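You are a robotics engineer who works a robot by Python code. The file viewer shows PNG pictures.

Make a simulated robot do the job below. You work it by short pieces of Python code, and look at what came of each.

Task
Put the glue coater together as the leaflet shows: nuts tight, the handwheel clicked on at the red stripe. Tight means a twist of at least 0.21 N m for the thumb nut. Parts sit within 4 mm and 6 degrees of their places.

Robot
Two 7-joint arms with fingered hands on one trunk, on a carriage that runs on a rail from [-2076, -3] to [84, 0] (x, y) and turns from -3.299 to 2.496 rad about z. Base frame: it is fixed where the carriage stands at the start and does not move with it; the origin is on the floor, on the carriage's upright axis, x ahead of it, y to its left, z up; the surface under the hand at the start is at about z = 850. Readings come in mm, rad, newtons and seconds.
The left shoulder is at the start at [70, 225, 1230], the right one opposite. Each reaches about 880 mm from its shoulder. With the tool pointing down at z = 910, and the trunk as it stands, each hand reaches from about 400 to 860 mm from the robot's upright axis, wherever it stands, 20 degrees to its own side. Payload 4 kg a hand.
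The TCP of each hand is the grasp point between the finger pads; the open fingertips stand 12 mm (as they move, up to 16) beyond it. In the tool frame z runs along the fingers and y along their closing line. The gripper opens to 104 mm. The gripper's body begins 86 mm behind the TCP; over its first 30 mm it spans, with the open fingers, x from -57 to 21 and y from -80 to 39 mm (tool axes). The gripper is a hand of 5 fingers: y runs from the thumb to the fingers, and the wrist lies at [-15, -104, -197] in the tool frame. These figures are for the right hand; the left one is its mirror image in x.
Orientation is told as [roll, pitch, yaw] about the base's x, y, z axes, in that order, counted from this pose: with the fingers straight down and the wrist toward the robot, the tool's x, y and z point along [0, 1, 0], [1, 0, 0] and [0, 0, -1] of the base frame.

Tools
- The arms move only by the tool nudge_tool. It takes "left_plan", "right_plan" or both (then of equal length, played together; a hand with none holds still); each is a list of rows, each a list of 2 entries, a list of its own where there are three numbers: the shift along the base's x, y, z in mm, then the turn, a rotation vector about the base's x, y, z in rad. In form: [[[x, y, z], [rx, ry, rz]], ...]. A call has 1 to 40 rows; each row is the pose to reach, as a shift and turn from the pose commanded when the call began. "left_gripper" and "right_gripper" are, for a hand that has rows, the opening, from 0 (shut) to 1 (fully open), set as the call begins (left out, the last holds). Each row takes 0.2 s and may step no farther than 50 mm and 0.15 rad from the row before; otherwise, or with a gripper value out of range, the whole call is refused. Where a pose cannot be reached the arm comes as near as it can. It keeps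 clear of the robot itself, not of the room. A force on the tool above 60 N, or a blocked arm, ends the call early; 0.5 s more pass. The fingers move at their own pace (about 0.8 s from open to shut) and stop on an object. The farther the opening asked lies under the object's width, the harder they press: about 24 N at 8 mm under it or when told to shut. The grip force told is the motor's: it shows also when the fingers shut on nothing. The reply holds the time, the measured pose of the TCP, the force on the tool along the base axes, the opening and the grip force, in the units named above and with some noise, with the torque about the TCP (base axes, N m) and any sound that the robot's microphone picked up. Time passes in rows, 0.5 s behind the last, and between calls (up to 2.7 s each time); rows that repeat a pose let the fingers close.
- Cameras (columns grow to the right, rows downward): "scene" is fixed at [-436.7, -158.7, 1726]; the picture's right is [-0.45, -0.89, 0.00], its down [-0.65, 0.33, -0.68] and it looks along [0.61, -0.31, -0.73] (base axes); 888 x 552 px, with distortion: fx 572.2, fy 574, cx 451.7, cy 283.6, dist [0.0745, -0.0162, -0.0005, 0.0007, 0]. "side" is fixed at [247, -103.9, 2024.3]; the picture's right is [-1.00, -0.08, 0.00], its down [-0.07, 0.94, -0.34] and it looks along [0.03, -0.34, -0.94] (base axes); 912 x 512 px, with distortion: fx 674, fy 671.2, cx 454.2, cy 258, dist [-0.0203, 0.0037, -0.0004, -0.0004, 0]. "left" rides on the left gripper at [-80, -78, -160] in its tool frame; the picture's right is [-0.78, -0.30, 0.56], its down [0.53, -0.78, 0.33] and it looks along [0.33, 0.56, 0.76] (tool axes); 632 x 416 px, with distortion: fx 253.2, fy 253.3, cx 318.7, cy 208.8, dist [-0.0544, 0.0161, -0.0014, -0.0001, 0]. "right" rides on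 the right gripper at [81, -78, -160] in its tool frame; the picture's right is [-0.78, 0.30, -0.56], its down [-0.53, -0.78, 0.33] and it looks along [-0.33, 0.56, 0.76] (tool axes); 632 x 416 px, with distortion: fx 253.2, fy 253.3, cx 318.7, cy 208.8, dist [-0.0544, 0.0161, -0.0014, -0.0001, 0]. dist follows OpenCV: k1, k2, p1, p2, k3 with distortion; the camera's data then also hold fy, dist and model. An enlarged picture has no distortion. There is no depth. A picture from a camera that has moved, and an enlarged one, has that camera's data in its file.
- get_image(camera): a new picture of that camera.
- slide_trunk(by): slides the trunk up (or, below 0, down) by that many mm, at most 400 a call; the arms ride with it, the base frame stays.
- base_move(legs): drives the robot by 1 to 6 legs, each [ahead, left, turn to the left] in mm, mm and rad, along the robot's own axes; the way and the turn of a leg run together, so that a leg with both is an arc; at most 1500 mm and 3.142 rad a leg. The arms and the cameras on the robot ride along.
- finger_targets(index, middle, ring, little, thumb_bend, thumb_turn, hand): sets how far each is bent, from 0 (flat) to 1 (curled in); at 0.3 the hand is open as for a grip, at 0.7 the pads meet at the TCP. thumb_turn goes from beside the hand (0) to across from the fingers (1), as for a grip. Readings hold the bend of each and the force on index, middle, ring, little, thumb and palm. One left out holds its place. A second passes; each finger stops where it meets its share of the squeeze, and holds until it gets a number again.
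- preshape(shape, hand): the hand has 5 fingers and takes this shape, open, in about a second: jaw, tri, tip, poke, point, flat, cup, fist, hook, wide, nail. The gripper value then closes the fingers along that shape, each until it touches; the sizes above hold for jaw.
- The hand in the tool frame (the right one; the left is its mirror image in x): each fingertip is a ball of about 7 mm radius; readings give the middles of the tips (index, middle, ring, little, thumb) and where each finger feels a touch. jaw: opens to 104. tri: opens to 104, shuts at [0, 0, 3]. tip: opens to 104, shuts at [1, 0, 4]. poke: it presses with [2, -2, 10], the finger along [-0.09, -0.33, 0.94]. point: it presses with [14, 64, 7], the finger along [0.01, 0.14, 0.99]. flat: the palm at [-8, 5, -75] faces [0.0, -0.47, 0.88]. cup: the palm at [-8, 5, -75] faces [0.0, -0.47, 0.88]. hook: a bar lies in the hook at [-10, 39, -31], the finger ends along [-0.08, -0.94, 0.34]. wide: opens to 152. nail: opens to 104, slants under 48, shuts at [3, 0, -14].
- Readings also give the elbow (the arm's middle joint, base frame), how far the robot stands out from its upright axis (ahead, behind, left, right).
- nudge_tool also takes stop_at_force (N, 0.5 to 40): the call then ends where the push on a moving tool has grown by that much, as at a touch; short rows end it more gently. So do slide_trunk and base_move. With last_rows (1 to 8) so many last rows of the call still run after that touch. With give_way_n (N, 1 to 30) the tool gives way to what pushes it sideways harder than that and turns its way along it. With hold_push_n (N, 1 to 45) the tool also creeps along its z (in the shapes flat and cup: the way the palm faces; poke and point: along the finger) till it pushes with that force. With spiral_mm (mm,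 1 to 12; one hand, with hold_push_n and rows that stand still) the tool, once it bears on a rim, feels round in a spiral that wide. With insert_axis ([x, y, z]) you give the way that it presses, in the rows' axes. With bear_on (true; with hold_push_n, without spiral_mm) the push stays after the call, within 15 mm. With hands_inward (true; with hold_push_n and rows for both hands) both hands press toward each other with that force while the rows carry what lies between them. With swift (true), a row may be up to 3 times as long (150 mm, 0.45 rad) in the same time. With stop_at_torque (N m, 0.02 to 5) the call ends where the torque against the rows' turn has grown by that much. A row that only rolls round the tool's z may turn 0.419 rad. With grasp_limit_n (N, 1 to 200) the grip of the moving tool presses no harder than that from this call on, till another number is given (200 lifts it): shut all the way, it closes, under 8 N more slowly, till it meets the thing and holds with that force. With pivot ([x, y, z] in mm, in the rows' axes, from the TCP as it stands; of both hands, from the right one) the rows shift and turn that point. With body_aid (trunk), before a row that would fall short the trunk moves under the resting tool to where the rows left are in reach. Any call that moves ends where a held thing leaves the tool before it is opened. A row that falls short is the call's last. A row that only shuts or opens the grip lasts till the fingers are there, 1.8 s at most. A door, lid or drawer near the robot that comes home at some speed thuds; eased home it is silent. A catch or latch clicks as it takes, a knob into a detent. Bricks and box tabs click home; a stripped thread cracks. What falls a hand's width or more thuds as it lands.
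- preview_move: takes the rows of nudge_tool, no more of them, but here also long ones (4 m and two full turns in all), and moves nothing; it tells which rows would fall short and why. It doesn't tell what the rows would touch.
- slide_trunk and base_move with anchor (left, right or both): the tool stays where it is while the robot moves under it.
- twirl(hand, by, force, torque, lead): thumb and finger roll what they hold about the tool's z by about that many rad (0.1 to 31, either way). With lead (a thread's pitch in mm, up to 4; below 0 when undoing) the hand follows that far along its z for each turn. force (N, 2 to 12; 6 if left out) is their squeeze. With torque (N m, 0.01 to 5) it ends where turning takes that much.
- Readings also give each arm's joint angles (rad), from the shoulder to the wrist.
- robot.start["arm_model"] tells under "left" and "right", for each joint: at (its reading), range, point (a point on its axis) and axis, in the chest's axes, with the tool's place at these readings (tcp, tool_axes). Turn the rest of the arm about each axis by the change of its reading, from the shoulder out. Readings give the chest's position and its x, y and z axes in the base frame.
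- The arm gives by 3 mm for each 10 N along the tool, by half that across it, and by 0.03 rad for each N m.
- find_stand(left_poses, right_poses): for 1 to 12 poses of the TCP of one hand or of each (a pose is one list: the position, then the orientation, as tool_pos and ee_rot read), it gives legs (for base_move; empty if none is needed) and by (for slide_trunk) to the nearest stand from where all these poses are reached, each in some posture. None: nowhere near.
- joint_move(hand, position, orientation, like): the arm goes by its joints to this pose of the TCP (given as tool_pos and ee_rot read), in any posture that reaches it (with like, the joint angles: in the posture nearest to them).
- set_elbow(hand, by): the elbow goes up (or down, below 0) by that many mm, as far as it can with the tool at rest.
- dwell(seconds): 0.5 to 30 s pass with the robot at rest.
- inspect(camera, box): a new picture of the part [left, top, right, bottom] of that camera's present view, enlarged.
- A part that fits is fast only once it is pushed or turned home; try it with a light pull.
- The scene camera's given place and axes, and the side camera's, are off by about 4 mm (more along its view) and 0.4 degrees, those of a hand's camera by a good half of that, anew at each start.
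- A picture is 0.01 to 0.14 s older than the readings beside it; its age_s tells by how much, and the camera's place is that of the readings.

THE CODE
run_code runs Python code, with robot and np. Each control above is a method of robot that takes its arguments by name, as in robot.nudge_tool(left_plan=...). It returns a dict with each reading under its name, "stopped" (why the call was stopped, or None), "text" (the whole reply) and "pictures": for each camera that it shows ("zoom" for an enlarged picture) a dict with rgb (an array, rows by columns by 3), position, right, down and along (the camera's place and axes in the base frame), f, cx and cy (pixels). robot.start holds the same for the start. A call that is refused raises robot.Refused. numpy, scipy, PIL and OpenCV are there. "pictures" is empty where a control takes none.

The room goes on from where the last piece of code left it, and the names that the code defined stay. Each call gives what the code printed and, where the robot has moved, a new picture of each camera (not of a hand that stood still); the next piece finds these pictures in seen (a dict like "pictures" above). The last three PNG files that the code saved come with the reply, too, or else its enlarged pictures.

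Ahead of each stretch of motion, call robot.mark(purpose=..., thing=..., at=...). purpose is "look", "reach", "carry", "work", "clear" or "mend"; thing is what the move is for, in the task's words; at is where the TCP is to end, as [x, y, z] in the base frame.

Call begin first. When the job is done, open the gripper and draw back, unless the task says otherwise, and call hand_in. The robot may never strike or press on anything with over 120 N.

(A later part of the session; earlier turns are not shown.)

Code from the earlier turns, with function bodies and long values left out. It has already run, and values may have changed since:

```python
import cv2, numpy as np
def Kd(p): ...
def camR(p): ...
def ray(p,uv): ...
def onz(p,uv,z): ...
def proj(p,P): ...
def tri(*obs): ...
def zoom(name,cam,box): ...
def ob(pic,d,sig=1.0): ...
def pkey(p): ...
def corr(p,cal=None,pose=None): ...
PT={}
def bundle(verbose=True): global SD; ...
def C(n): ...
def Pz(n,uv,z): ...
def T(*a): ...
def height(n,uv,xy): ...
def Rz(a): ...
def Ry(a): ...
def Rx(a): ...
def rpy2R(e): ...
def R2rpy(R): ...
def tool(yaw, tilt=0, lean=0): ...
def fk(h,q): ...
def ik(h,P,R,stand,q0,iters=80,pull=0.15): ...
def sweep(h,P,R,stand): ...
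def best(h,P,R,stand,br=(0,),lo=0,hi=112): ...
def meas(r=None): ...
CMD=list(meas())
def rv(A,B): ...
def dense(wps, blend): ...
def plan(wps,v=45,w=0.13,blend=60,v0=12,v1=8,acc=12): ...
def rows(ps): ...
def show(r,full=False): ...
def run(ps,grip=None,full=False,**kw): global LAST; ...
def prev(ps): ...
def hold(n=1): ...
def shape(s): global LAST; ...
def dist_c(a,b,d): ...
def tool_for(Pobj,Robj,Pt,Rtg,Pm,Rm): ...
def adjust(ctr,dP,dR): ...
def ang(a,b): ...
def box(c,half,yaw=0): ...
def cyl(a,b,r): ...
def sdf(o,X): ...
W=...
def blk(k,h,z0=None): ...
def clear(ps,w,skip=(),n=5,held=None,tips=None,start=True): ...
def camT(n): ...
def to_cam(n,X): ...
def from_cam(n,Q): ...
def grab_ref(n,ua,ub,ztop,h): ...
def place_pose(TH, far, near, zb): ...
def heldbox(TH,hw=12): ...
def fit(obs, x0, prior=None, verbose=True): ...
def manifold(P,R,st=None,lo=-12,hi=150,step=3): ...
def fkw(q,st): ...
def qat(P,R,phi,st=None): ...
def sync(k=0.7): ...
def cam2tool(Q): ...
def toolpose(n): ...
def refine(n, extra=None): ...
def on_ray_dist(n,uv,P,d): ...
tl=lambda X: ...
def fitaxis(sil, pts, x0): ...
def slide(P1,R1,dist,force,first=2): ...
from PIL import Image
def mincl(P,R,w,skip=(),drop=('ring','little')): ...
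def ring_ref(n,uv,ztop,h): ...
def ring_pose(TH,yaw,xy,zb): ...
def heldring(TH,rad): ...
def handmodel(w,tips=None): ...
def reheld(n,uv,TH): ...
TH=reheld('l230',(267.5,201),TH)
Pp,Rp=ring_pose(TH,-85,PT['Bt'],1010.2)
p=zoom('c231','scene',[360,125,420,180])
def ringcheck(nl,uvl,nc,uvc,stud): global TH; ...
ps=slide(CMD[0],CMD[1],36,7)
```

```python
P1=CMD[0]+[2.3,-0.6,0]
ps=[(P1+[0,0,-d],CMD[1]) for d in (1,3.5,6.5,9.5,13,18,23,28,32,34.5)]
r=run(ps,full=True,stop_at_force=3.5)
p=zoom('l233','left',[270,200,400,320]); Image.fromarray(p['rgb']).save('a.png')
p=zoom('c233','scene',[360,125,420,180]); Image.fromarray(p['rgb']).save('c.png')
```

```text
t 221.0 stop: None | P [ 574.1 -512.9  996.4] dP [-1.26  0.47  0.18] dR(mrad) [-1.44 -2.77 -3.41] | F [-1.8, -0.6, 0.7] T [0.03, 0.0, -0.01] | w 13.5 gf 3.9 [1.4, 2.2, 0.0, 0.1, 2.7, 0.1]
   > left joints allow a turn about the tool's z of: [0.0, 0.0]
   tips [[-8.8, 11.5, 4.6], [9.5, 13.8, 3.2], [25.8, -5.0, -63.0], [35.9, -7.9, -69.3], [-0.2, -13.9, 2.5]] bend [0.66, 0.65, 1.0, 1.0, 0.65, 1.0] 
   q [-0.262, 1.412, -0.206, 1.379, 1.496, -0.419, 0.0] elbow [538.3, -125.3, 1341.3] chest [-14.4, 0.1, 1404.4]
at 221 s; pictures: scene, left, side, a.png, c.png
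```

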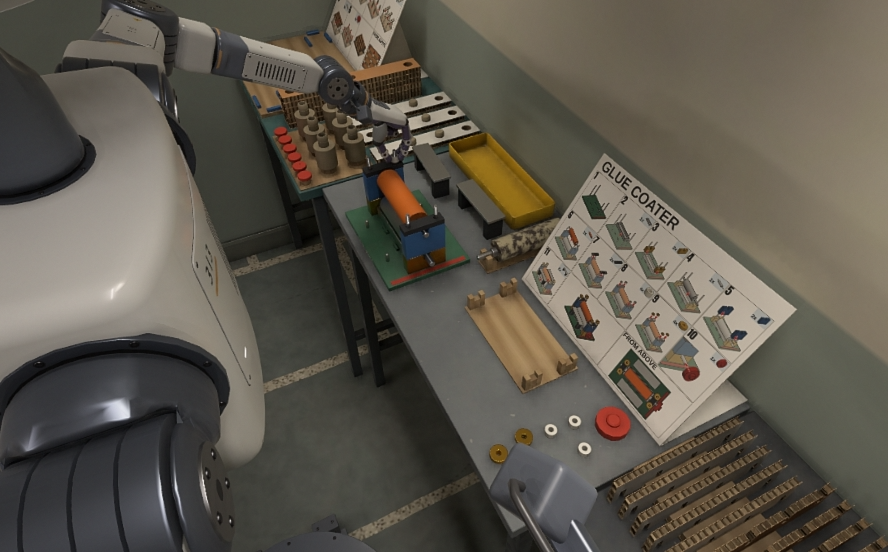

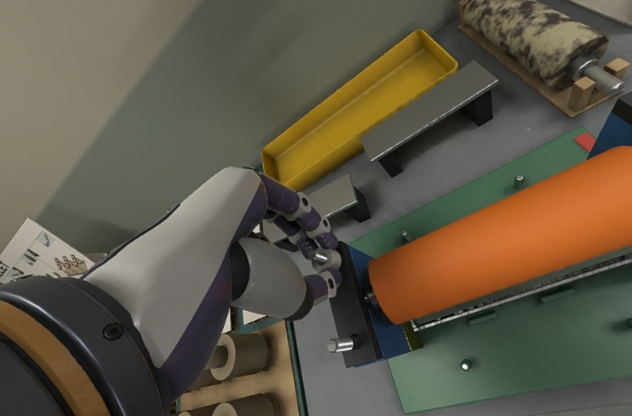

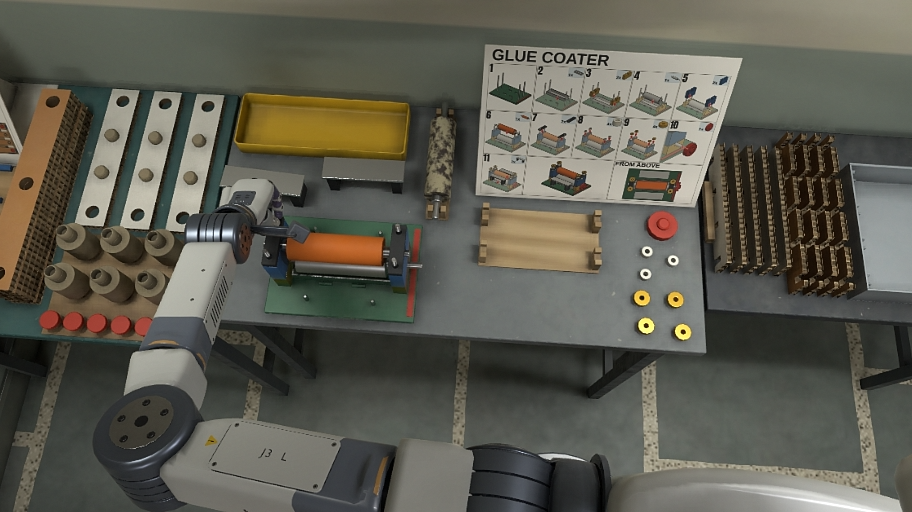

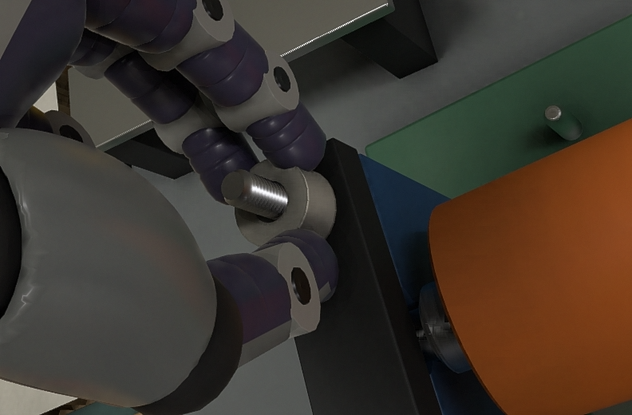

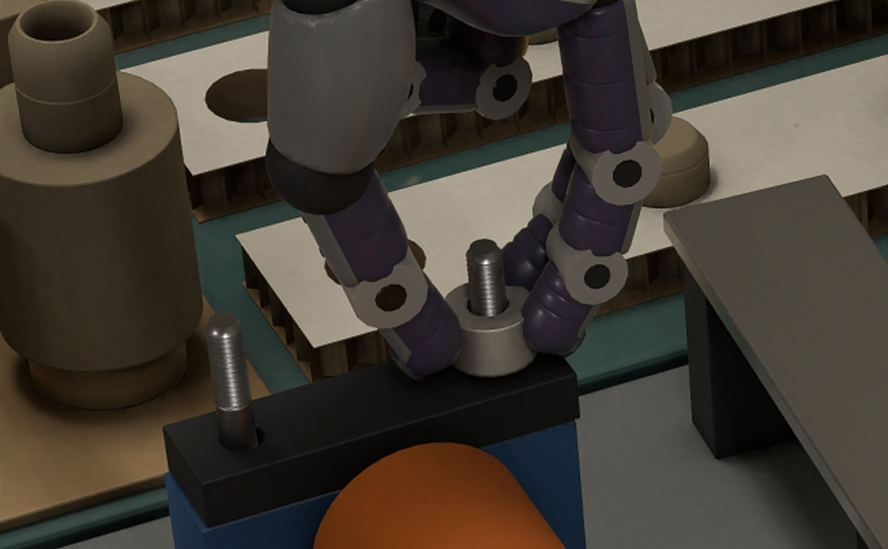

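```python
W['sp1']=cyl(np.r_[PT['Bt'][:2],981.1],np.r_[PT['Bt'][:2],993],11)
W['hwcap']=cyl(np.r_[PT['hw'][:2],865.5],PT['hw'],12)
G=np.array([0.5,1.3,0])
for k,gone in [('sp2',[]),('sp3',['sp2']),('sp4',['sp2','sp3'])]:
    print(k,[(y,)+mincl(np.r_[PT[k][:2],862.6]-tool(y)@G,tool(y,0,0.8),35,skip=['bench',k]+gone,drop=('zz',)) for y in range(-130,-40,10)])
Rg=tool(-58,0,0.8); Pg=np.r_[PT['sp2'][:2],863]-Rg@G
ps1=hold(1)+plan([(CMD[0]+[0,0,45],None,20),([280,-520,1040],None,80),(Pg+[10,0,100],Rg,55),(Pg+[0,0,45],Rg,20),(Pg+[0,0,17],Rg)],v=45,v0=10,v1=8)
prev(ps1+[(Pg,Rg)]); clear(ps1,36,n=8,start=False)
```

```text
sp2 [(-130, -4.0, 'hw', 'middle2'), (-120, -2.7, 'hw', 'middle2'), (-110, -2.2, 'hw', 'index2'), (-100, -2.7, 'hw', 'index2'), (-90, -1.9, 'hw', 'index2'), (-80, 0.3, 'hw', 'index2'), (-70, 4.0, 'hw', 'index2'), (-60, 8.6, 'hw', 'index2'), (-50, 11.2, 'sp4', 'thumb3')]
sp3 [(-130, 3.5, 'n1', 'thumb3'), (-120, -0.2, 'n1', 'thumb3'), (-110, -2.8, 'n1', 'thumb3'), (-100, -3.6, 'n1', 'thumb3'), (-90, -2.4, 'n1', 'thumb3'), (-80, 0.3, 'n1', 'thumb3'), (-70, 4.2, 'n1', 'thumb3'), (-60, 8.9, 'n1', 'thumb3'), (-50, 13.9, 'n1', 'thumb3')]
sp4 [(-130, 15.7, 'hw', 'middle2'), (-120, 10.6, 'hw', 'middle2'), (-110, 6.4, 'hw', 'middle2'), (-100, 3.7, 'hw', 'middle2'), (-90, 2.5, 'hw', 'middle2'), (-80, 3.1, 'hw', 'middle2'), (-70, 5.0, 'hw', 'index1'), (-60, 4.2, 'hw', 'index1'), (-50, 4.9, 'hw', 'index1')]
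23 rows: every row is in reach
clearance: p1 4.4 thumb3 r1 | sp1 7.0 index2 r1 | sp2 12.5 middle2 r21 | studA 13.8 thumb2 r1 | hw 13.8 index2 r21 | studB 14.1 index2 r1 | sp3 15.6 thumb3 r21 | b1 16.4 thumb3 r1
at 221 s; pictures: scene, side
```

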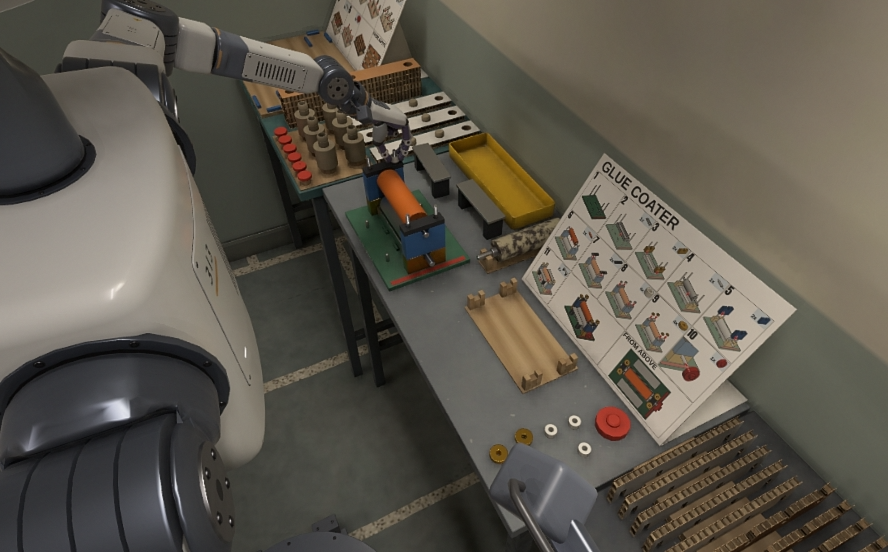

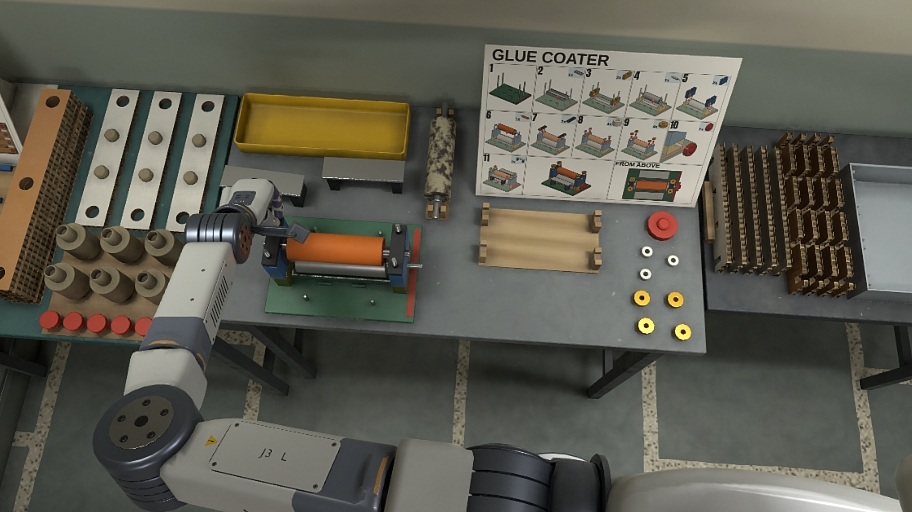

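```python
robot.mark(purpose='reach',thing='white spacer',at=[float(v) for v in Pg])
ps1=hold(1)+ps1
r=run(ps1,grip=0.34,full=True)
p=zoom('l234','left',[250,130,500,380]); Image.fromarray(p['rgb']).save('a.png')
p=zoom('c234','scene',[360,125,420,180]); Image.fromarray(p['rgb']).save('c.png')
print({k:np.round(proj(C('l234'),PT[k])[0],1).tolist() for k in ['sp2','sp3','sp4','hw','n1']})
```

```text
t 226.9 stop: None | P [ -86.8 -554.6  879.8] dP [-0.84  0.53 -0.18] dR(mrad) [-0.35 -1.4  -4.69] | F [0.1, 0.5, -0.3] T [0.02, 0.0, -0.02] | w 35.3 gf 0.1 [0.0, 0.1, 0.1, 0.1, 0.0, 0.1]
   > left joints allow a turn about the tool's z of: [1.571, -0.349]
   tips [[-9.3, 24.7, 4.6], [8.8, 25.5, 3.8], [25.3, -7.2, -54.9], [35.9, -8.3, -61.6], [0.3, -26.1, 2.8]] bend [0.56, 0.57, 0.95, 0.96, 0.56, 1.0] 
   q [0.696, -0.058, -1.241, 1.031, -0.014, -1.491, 1.761] elbow [144.7, -309.5, 1144.8] chest [-14.4, 0.1, 1404.1]
{'sp2': [244.1, 214.6], 'sp3': [223.3, 307.9], 'sp4': [333.7, 256.8], 'hw': [303.6, 102.4], 'n1': [187.7, 417.1]}
at 227 s; pictures: scene, left, side, a.png, c.png
```

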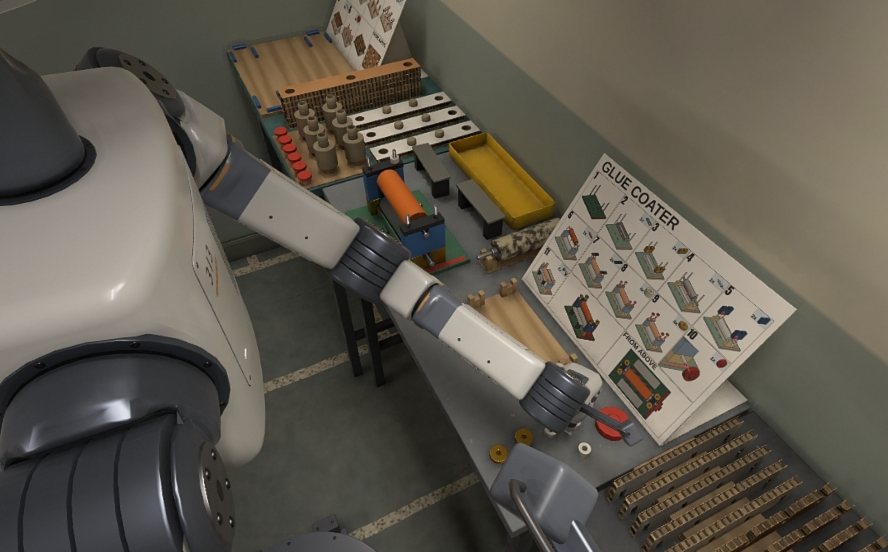

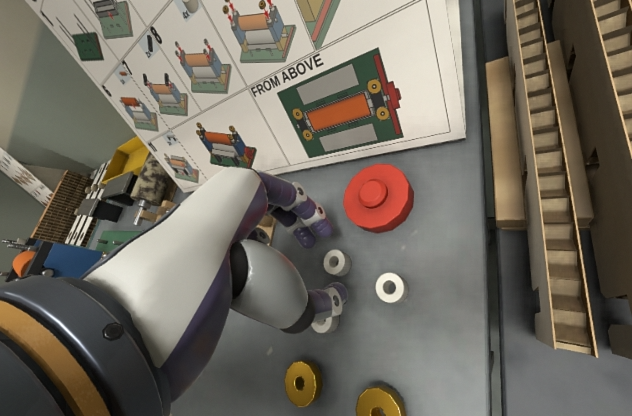

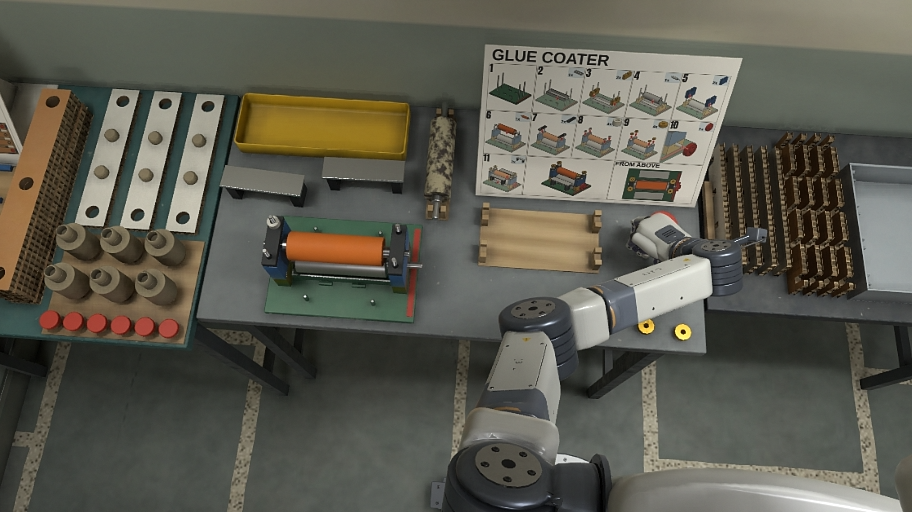

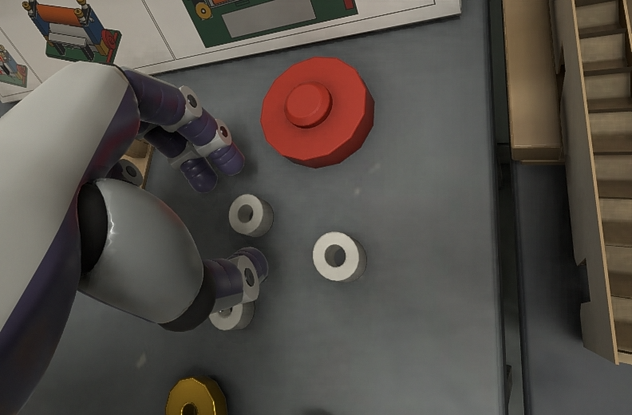

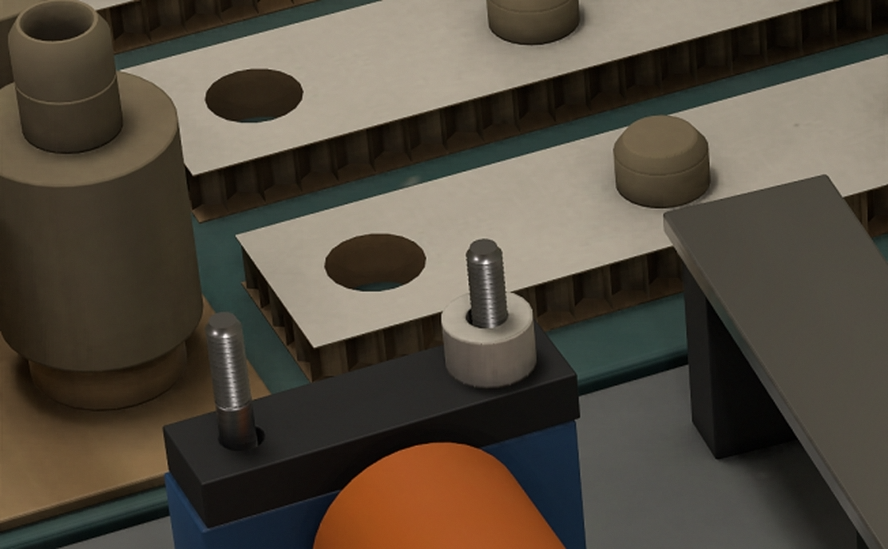

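```python
ob('l234',{'sp2':(245.3,215),'sp4':(335,256.5),'hw':(305,102.5)},1.3); refine('l234'); off=toolpose('l234')[0]-CMD[0]; print(off)
Pg2=Pg-0.7*np.r_[off[:2],0]
r=run([(np.r_[Pg2[:2],z],Rg) for z in (875,870,866.5,864,862.7)],stop_at_force=2.5)
r=run(hold(5),grip=0.08,full=True,grasp_limit_n=7)
p=zoom('l235','left',[270,200,400,320]); Image.fromarray(p['rgb']).save('a.png')
p=zoom('l236','left',[250,130,500,400]); Image.fromarray(p['rgb']).save('b.png')
print({k:np.round(proj(C('l236'),PT[k])[0],1).tolist() for k in ['sp2','sp3','sp4','hw','n1','n2']})
```

```text
pose corr [-0.43 -0.01  0.05  0.03 -0.29  0.05] res [0.3 0.3 0.3]
[ 0.47  0.53 -1.02]
t 228.6 stop: None | P [ -86.5 -557.1  863.4] dP [-0.21 -1.6   0.7 ] dR(mrad) [-0.35 -1.4  -4.69] | F [-0.3, -0.6, 0.1] T [0.02, 0.02, 0.0] | w 35.7 gf 0.1 [0.0, 0.0, 0.0, 0.1, 0.0, 0.0]
   > left joints allow a turn about the tool's z of: [1.571, -0.349]
t 230.3 stop: None | P [ -86.6 -557.   863.3] dP [-0.31 -1.5   0.6 ] dR(mrad) [-0.35 -1.4  -4.69] | F [0.4, 0.5, -0.7] T [0.02, 0.0, 0.01] | w 15.1 gf 7.3 [2.1, 2.7, 0.0, 0.0, 4.8, 0.0]
   > left_mean force: [0.05, 0.06, 0.27]
   > right_mean force: [0.19, -0.06, -0.19]
   > left joints allow a turn about the tool's z of: [1.571, -0.349]
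   tips [[-9.9, 13.1, 3.3], [9.1, 13.2, 3.7], [25.9, -6.5, -63.8], [37.8, -6.5, -69.7], [-1.1, -13.6, 1.9]] bend [0.66, 0.66, 1.0, 1.0, 0.64, 1.0] 
   q [0.761, -0.063, -1.388, 0.956, 0.11, -1.435, 1.85] elbow [141.4, -320.2, 1160.6] chest [-13.6, 0.8, 1403.4]
{'sp2': [232.2, 193.8], 'sp3': [210.3, 285.8], 'sp4': [318.1, 235.1], 'hw': [290.5, 82.9], 'n1': [173.4, 394.6], 'n2': [298.3, 455.8]}
at 230 s; pictures: scene, left, side, a.png, b.png
```

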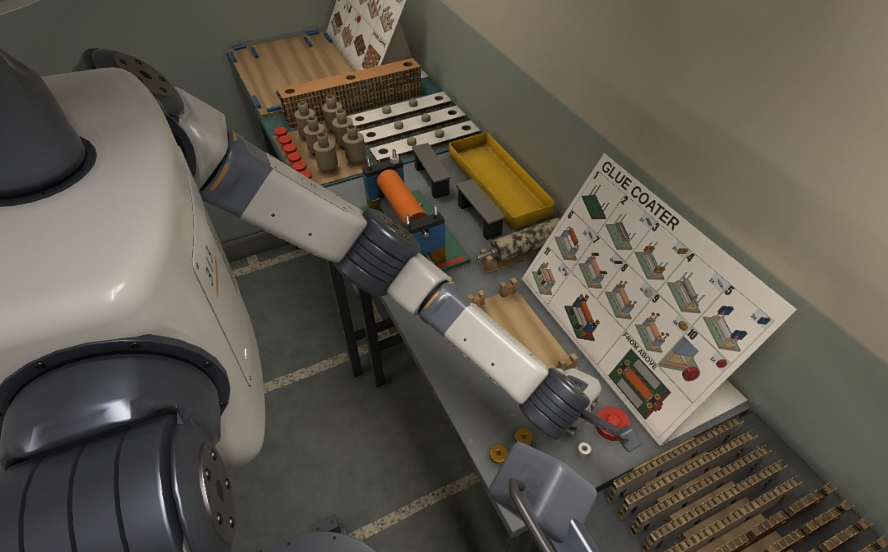

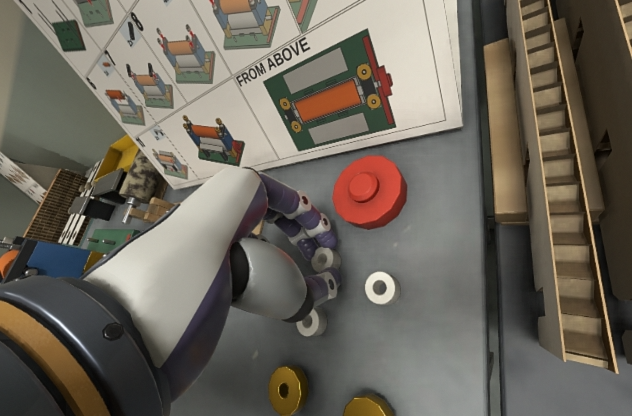

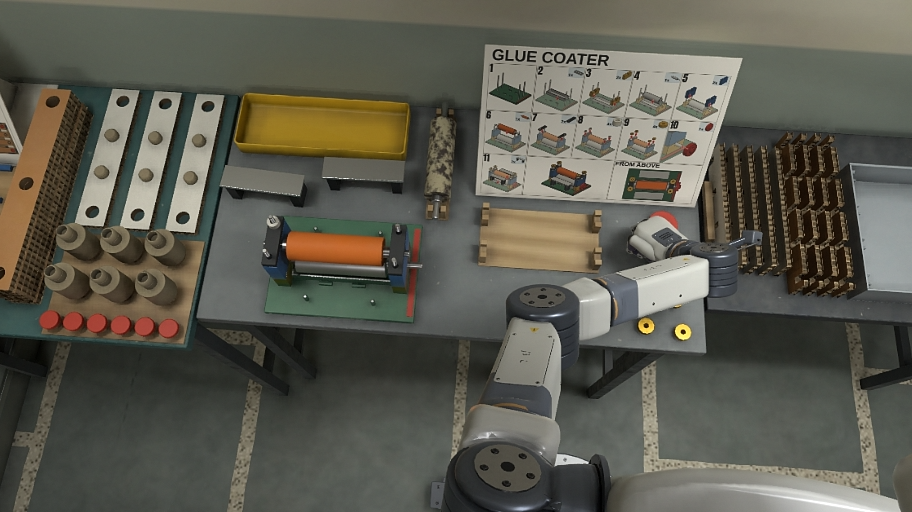

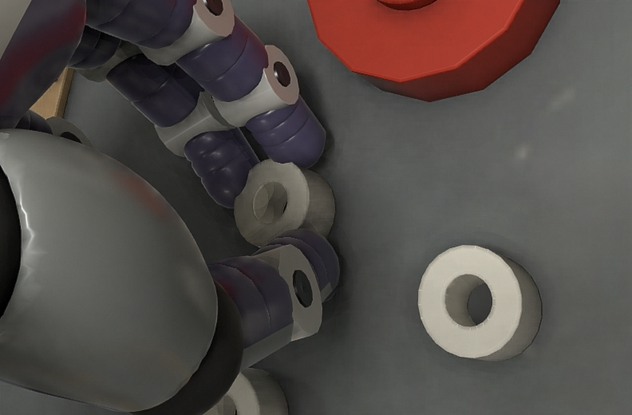

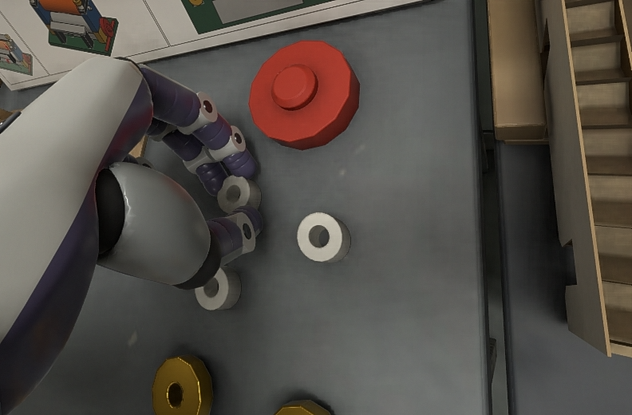

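```python
ob('l236',{'sp3':(211,287),'sp4':(319,236),'hw':(291,84),'n1':(175.5,396)},1.3); ob('l235',{'sp4':(469,300.5)},2); refine('l236')
QH,TH=ring_ref('l235',(270.5,203),862.06,11.8)
W.pop('sp2',None)
Pp,Rp=ring_pose(TH,-58,PT['At'],1010.2); print(Pp,R2rpy(Rp))
ps=plan([(CMD[0]+[0,0,60],None,40),([230,-500,1040],Rp,80),(Pp+[0,0,28],Rp,14),(Pp+[0,0,8],Rp)],v=45,v0=8,v1=5,acc=10)
prev(ps+[(Pp+[0,0,-15],Rp),(Pp+[0,0,-30],Rp)]); clear(ps,18,held=heldring(TH,11),n=6,skip=('bench',))
clear([(Pp,Rp),(Pp+[0,0,-29],Rp)],36,start=False)
robot.mark(purpose='carry',thing='white spacer',at=[float(Pp[0]),float(Pp[1]),994])
r=run(ps,full=True)
p=zoom('l237','left',[270,200,400,320]); Image.fromarray(p['rgb']).save('a.png')
p=zoom('l238','left',[280,130,632,400]); Image.fromarray(p['rgb']).save('b.png')
p=zoom('c237','scene',[350,130,410,185]); Image.fromarray(p['rgb']).save('c.png')
for n in ['l237','l238','c237']: print({k:np.round(proj(C(n),PT[k])[0],1).tolist() for k in ['At','Bt','Ct','Dt','pinA','pinB','pinC','pinD']})
```

```text
pose corr [-0.38 -0.43  0.04  0.27 -0.2   0.28] res [0.2 0.2 0.3 0.9 0.2]
hole [ -84.84 -556.27  862.06] in tool [0.35 0.65 0.32] [ 0.33  0.44 12.12] hand off CMD [ 0.81 -0.39 -0.33]
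[ 573.29 -453.97 1022.31] [ 0.   -0.02 -1.01]
23 rows: every row is in reach
clearance: studA 8.9 HELD r21 | hw 9.6 index2 r1 | sp3 13.1 thumb3 r1 | sp4 17.2 thumb3 r1 | studD 24.2 index2 r14 | studC 24.3 thumb3 r14
clearance: p1 1.3 index2 r1 | sp1 12.2 index2 r1 | b1 13.3 index2 r1 | studB 13.9 index1 r1 | studA 14.5 middle2 r1
t 235.1 stop: None | P [ 573.7 -454.8 1031.5] dP [ 0.41 -0.83  1.19] dR(mrad) [-3.37 -4.5  -1.65] | F [0.6, 0.1, 0.1] T [0.02, 0.0, 0.03] | w 13.4 gf 6.9 [2.5, 3.6, 0.0, 0.0, 4.8, 0.0]
   > left joints allow a turn about the tool's z of: [0.175, -2.618]
   tips [[-9.4, 13.0, 4.5], [8.9, 12.8, 3.6], [25.5, -4.5, -65.5], [37.5, -6.1, -70.8], [0.0, -13.6, 3.7]] bend [0.66, 0.66, 1.0, 1.0, 0.65, 1.0] 
   q [0.654, 1.71, -1.349, 1.744, 0.642, -0.522, 1.436] elbow [545.6, -109.5, 1429.8] chest [-14.7, 1.0, 1406.0]
{'At': [320.3, 215.2], 'Bt': [352.5, -14.2], 'Ct': [2161.6, 375.6], 'Dt': [1894.8, -162.2], 'pinA': [642.6, 421.0], 'pinB': [653.5, 22.4], 'pinC': [1211.7, 537.3], 'pinD': [1127.7, -1.9]}
{'At': [164.3, 200.3], 'Bt': [178.2, 101.2], 'Ct': [959.7, 269.5], 'Dt': [844.5, 37.2], 'pinA': [303.5, 289.2], 'pinB': [308.2, 117.0], 'pinC': [549.3, 339.4], 'pinD': [513.1, 106.5]}
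{'At': [325.0, 272.4], 'Bt': [585.2, 198.3], 'Ct': [718.1, 843.8], 'Dt': [1002.0, 753.0], 'pinA': [311.4, 903.6], 'pinB': [849.5, 733.8], 'pinC': [513.2, 1239.2], 'pinD': [1076.4, 1049.5]}
at 235 s; pictures: scene, left, side, a.png, b.png, c.png
```

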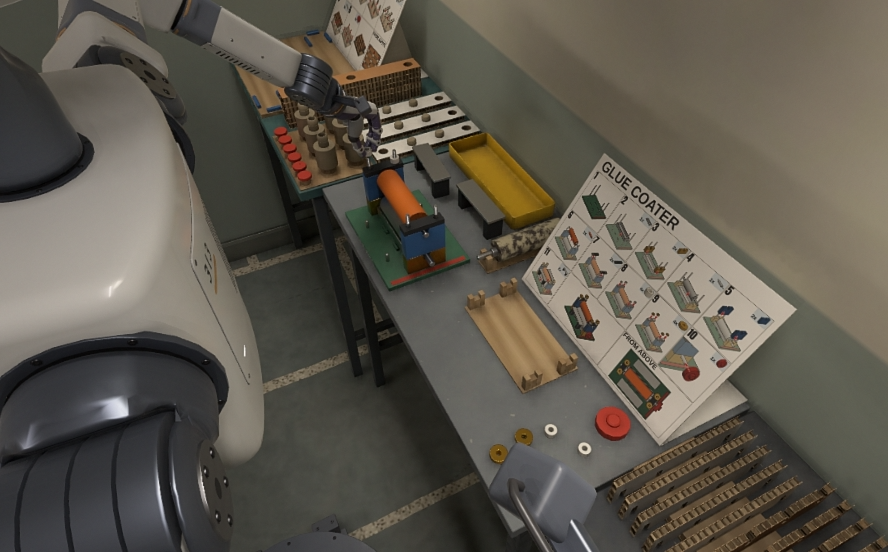

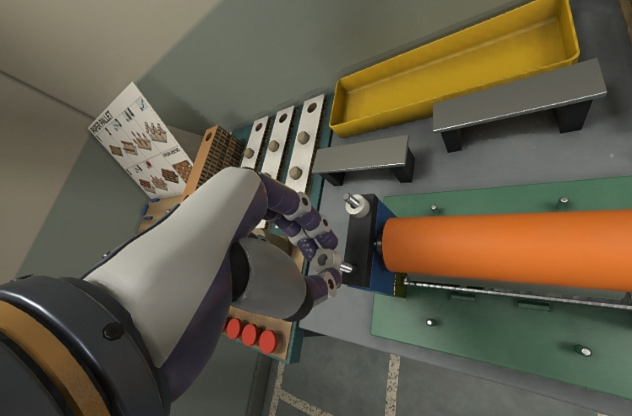

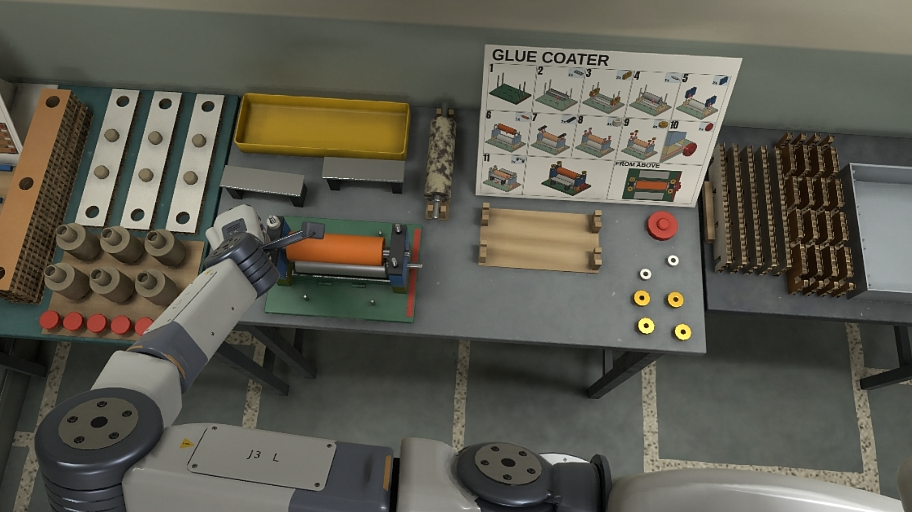

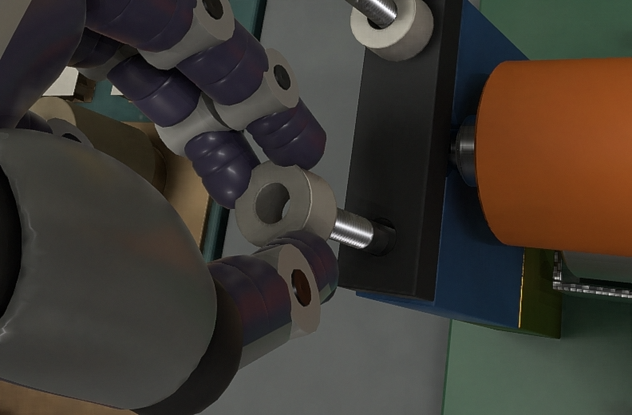

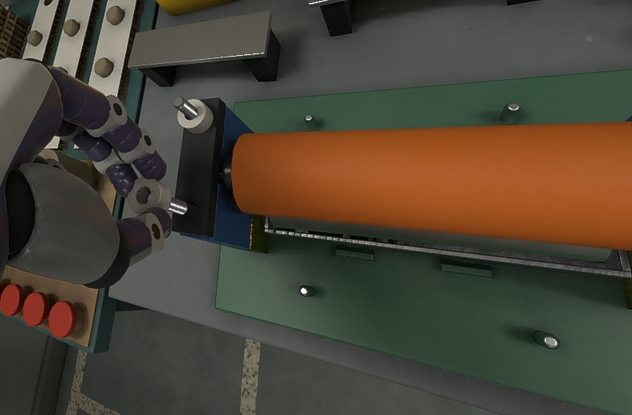

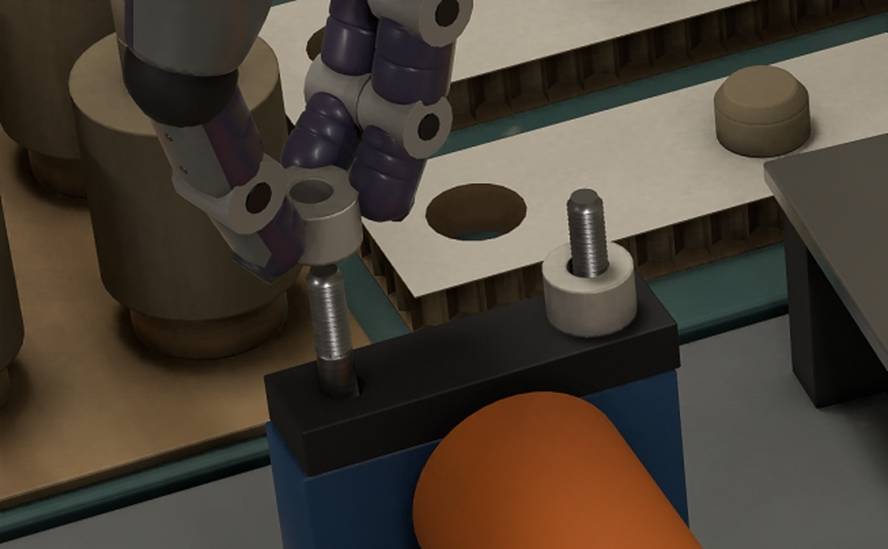

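```python
ob('l238',{'Bt':(179,102.5),'pinA':(305,291.5),'pinB':(308.5,117.5),'pinC':(550.5,341.5),'pinD':(513.5,107.5)},1.3); refine('l238')
ringcheck('l237',(272.5,203.5),'c237',(311,191.5),'At')
```

```text
pose corr [-0.23 -0.56  0.22  0.63 -0.23 -0.09] res [0.3 1.1 0.3 0.3 0.4]
in tool now [-0.08  0.3   0.32]
hand cam: top [-0.26  0.68 21.25] bottom [-0.17  0.64  9.45] hand off CMD [0.29 0.61 1.39]
two cams: top [ 0.67  0.5  19.96] [0.0, 0.0]  scene on that height [-1.18  1.05 21.25]
at 235 s; pictures: none, as the robot has not moved
```

```python
P1=CMD[0]+[0,-0.6,0]
ps=[(P1+[0,0,-d],CMD[1]) for d in (2.5,6,9.5,13,18,23,28,32.5,35.5,37.3)]; prev(ps)
r=run(ps,full=True,stop_at_force=3.5)
p=zoom('c239','scene',[350,130,410,185]); Image.fromarray(p['rgb']).save('c.png')
```

```text
10 rows: every row is in reach
t 237.6 stop: None | P [ 573.3 -455.8  992.9] dP [ 0.01 -1.23 -0.11] dR(mrad) [-0.94 -6.51 -2.59] | F [0.6, 1.5, 1.0] T [-0.02, -0.03, -0.01] | w 15.0 gf 5.6 [1.4, 2.8, 0.1, 0.1, 4.8, 0.1]
   > left joints allow a turn about the tool's z of: [0.349, -2.793]
   tips [[-8.6, 12.1, 3.4], [8.9, 12.8, 3.6], [25.5, -4.5, -65.5], [37.5, -6.1, -70.8], [-0.4, -15.2, 1.9]] bend [0.67, 0.66, 1.0, 1.0, 0.64, 1.0] 
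   q [0.634, 1.63, -1.395, 1.669, 0.517, -0.494, 1.553] elbow [543.6, -127.5, 1409.0] chest [-14.7, 1.2, 1406.0]
at 238 s; pictures: scene, left, side, c.png
```

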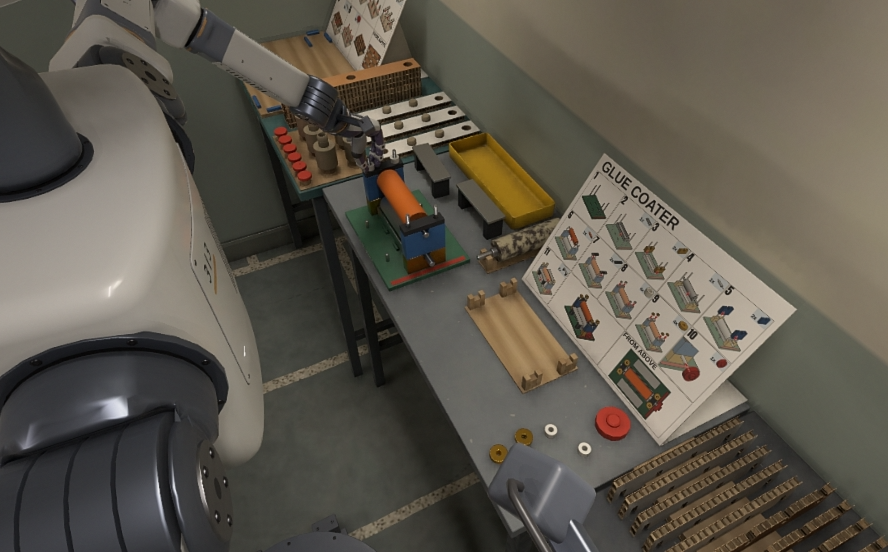

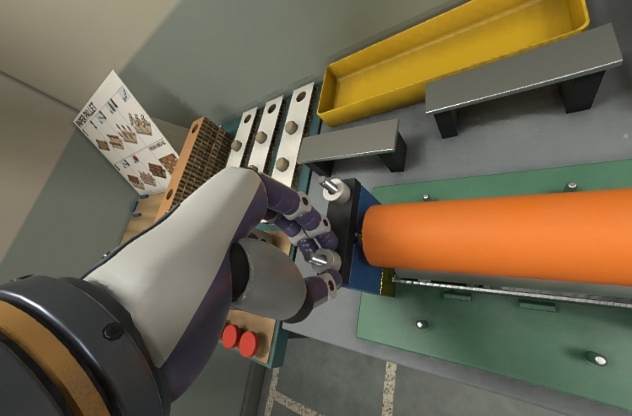

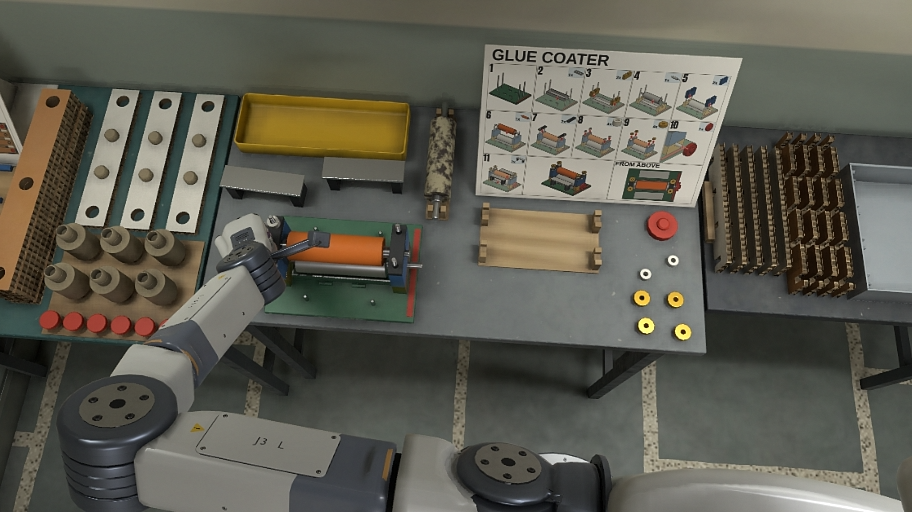

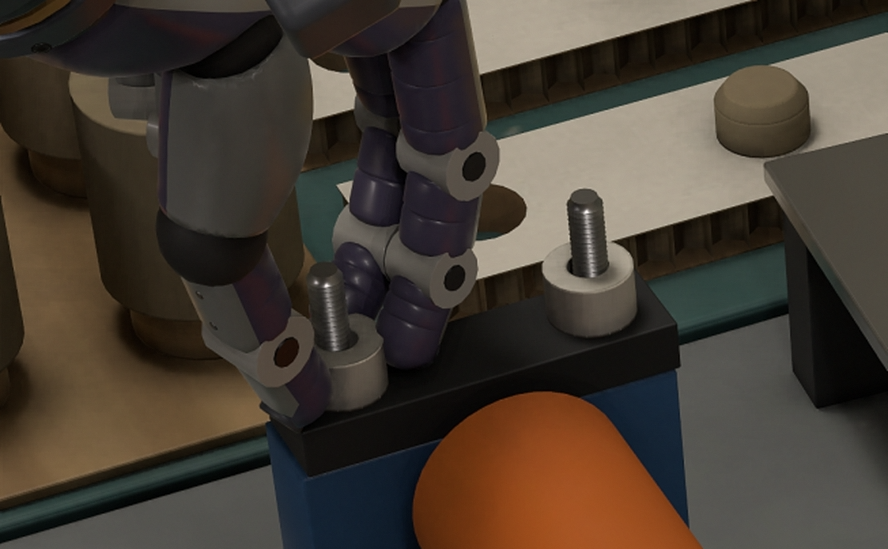

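```python
W['sp2']=cyl(np.r_[PT['At'][:2],981.1],np.r_[PT['At'][:2],993],11)
G=np.array([0.2,0.8,0])
Rg=tool(-58,0,0.8); Pg=np.r_[PT['sp3'][:2],863]-Rg@G
ps1=hold(2)+plan([(CMD[0]+[0,0,47],None,20),([280,-480,1040],None,80),(Pg+[10,0,100],Rg,55),(Pg+[0,0,45],Rg,20),(Pg+[0,0,17],Rg)],v=45,v0=10,v1=8)
prev(ps1+[(Pg,Rg)]); clear(ps1,36,n=8,start=False)
robot.mark(purpose='reach',thing='white spacer',at=[float(v) for v in Pg])
r=run(ps1,grip=0.34,full=True)
p=zoom('l240','left',[250,130,500,380]); Image.fromarray(p['rgb']).save('a.png')
p=zoom('c240','scene',[350,130,410,185]); Image.fromarray(p['rgb']).save('c.png')
print({k:np.round(proj(C('l240'),PT[k])[0],1).tolist() for k in ['sp3','sp4','hw','n1','n2']})
```

```text
23 rows: every row is in reach
clearance: p1 1.0 index2 r1 | sp2 7.6 thumb3 r1 | sp1 11.5 index2 r1 | sp3 12.9 middle2 r21 | b1 13.0 index2 r1 | studB 13.3 index1 r1 | n1 14.2 thumb3 r21 | studA 14.5 middle2 r3
t 243.2 stop: None | P [ -81.9 -511.9  880.2] dP [-0.36 -1.1   0.21] dR(mrad) [-1.52 -3.3  -3.68] | F [-0.2, -0.2, -0.6] T [-0.03, 0.0, -0.01] | w 36.8 gf 0.0 [0.0, 0.0, 0.0, 0.1, 0.1, 0.1]
   > left joints allow a turn about the tool's z of: [1.92, -0.698]
   tips [[-7.8, 25.2, 4.0], [8.9, 25.0, 3.8], [24.8, -7.5, -55.1], [36.3, -8.5, -61.1], [-0.1, -25.5, 2.9]] bend [0.56, 0.57, 0.95, 0.96, 0.55, 1.0] 
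   q [0.74, 0.026, -1.452, 1.21, 0.129, -1.588, 1.93] elbow [171.1, -319.5, 1154.6] chest [-14.0, 0.3, 1404.0]
{'sp3': [246.0, 213.5], 'sp4': [351.7, 155.1], 'hw': [321.3, 22.3], 'n1': [213.9, 310.0], 'n2': [339.2, 339.3]}
at 243 s; pictures: scene, left, side, a.png, c.png
```

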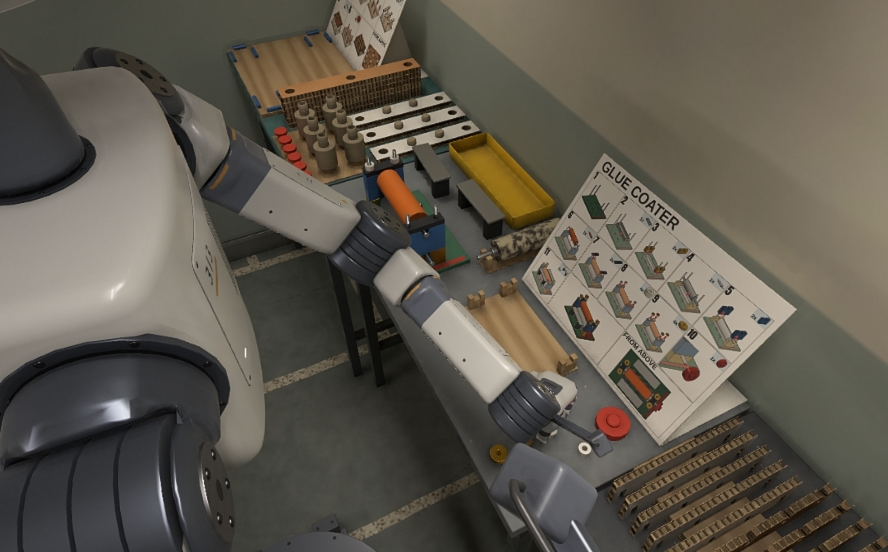

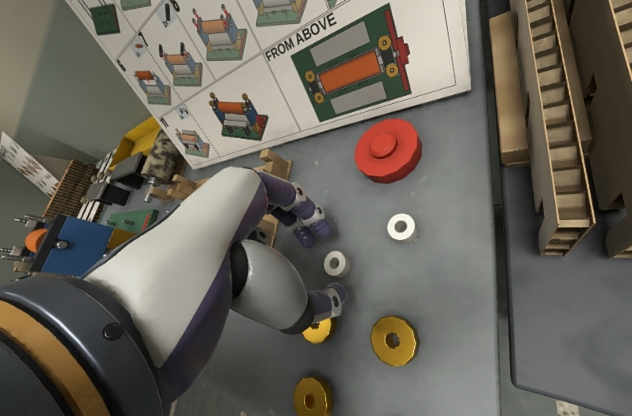

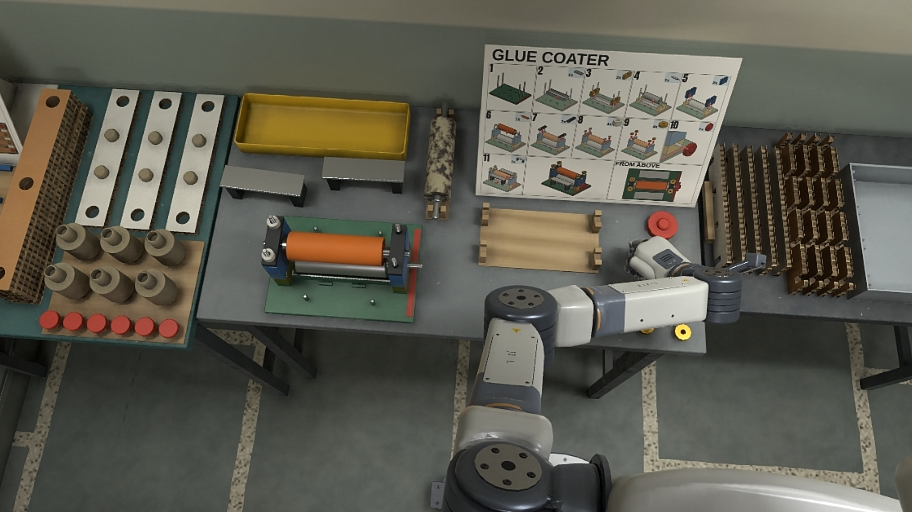

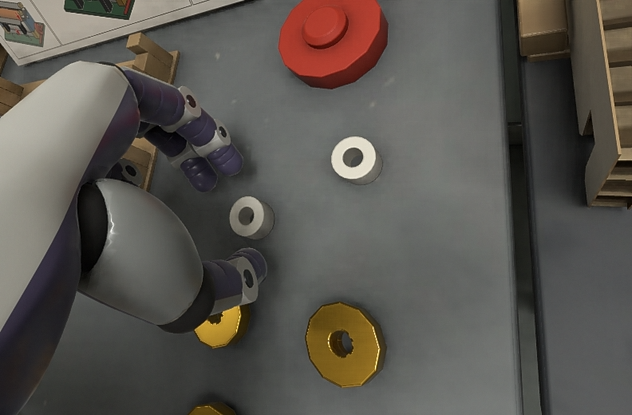

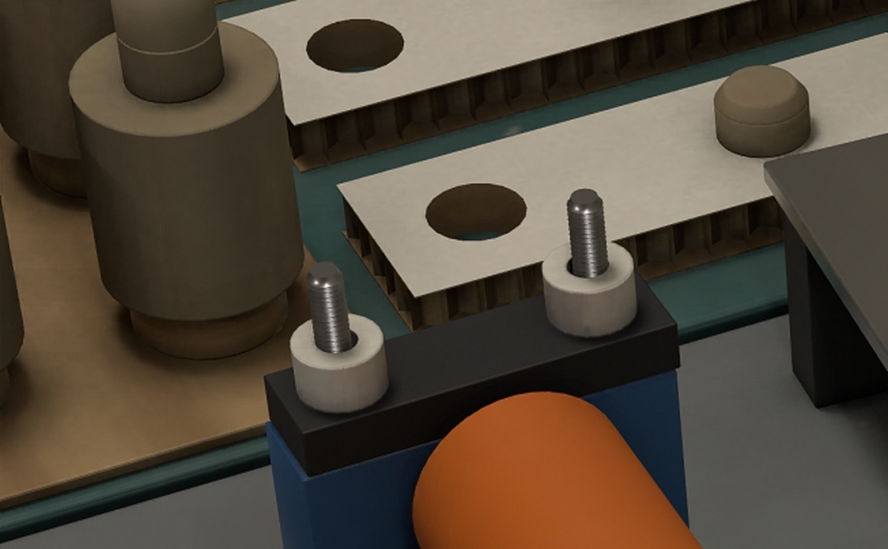

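```python
ob('l240',{'sp3':(246.3,216.5),'sp4':(353,158),'hw':(322,25),'n2':(341,343.5)},1.3); refine('l240'); off=toolpose('l240')[0]-CMD[0]; print(off)
Pg2=Pg-0.7*np.r_[off[:2],0]
r=run([(np.r_[Pg2[:2],z],Rg) for z in (875,870,866.5,864,862.7)],stop_at_force=2.5)
r=run(hold(5),grip=0.08,full=True,grasp_limit_n=7)
p=zoom('l241','left',[270,200,400,320]); Image.fromarray(p['rgb']).save('a.png')
p=zoom('l242','left',[250,130,500,400]); Image.fromarray(p['rgb']).save('b.png')
print({k:np.round(proj(C('l242'),PT[k])[0],1).tolist() for k in ['sp3','sp4','hw','n1','n2','n3']})
```

```text
pose corr [-0.31 -1.05  0.36  0.79 -0.19 -0.04] res [0.5 0.3 0.4 0.6]
[0.22 0.37 0.29]
t 244.5 stop: None | P [ -81.8 -512.   862.9] dP [-0.11 -0.94  0.2 ] dR(mrad) [-0.99 -4.15 -0.66] | F [-0.4, 0.9, 1.0] T [0.07, 0.01, -0.02] | w 36.8 gf 0.1 [0.1, 0.0, 0.0, 0.0, 1.3, 0.1]
   > left joints allow a turn about the tool's z of: [1.92, -0.524]
t 246.3 stop: None | P [ -81.5 -512.2  862.6] dP [ 0.19 -1.14 -0.1 ] dR(mrad) [-0.99 -4.15 -0.66] | F [-0.1, 0.0, -0.1] T [-0.02, -0.02, 0.0] | w 17.8 gf 7.3 [2.4, 1.8, 0.1, 0.0, 4.1, 0.0]
   > left_mean force: [-0.07, -0.01, 0.46]
   > right_mean force: [0.02, 0.05, 0.09]
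   > left joints allow a turn about the tool's z of: [1.92, -0.524]
   tips [[-8.9, 13.7, 2.9], [9.4, 12.8, 3.5], [25.4, -6.0, -63.7], [36.9, -6.6, -69.9], [0.0, -13.5, 1.3]] bend [0.65, 0.66, 1.0, 1.0, 0.63, 1.0] 
   q [0.737, 0.009, -1.478, 1.147, 0.133, -1.539, 1.951] elbow [165.4, -317.8, 1153.9] chest [-13.6, 0.3, 1403.6]
{'sp3': [234.4, 195.3], 'sp4': [337.9, 136.7], 'hw': [309.3, 6.3], 'n1': [201.3, 291.3], 'n2': [323.4, 322.2], 'n3': [190.2, 424.3]}
at 246 s; pictures: scene, left, side, a.png, b.png
```

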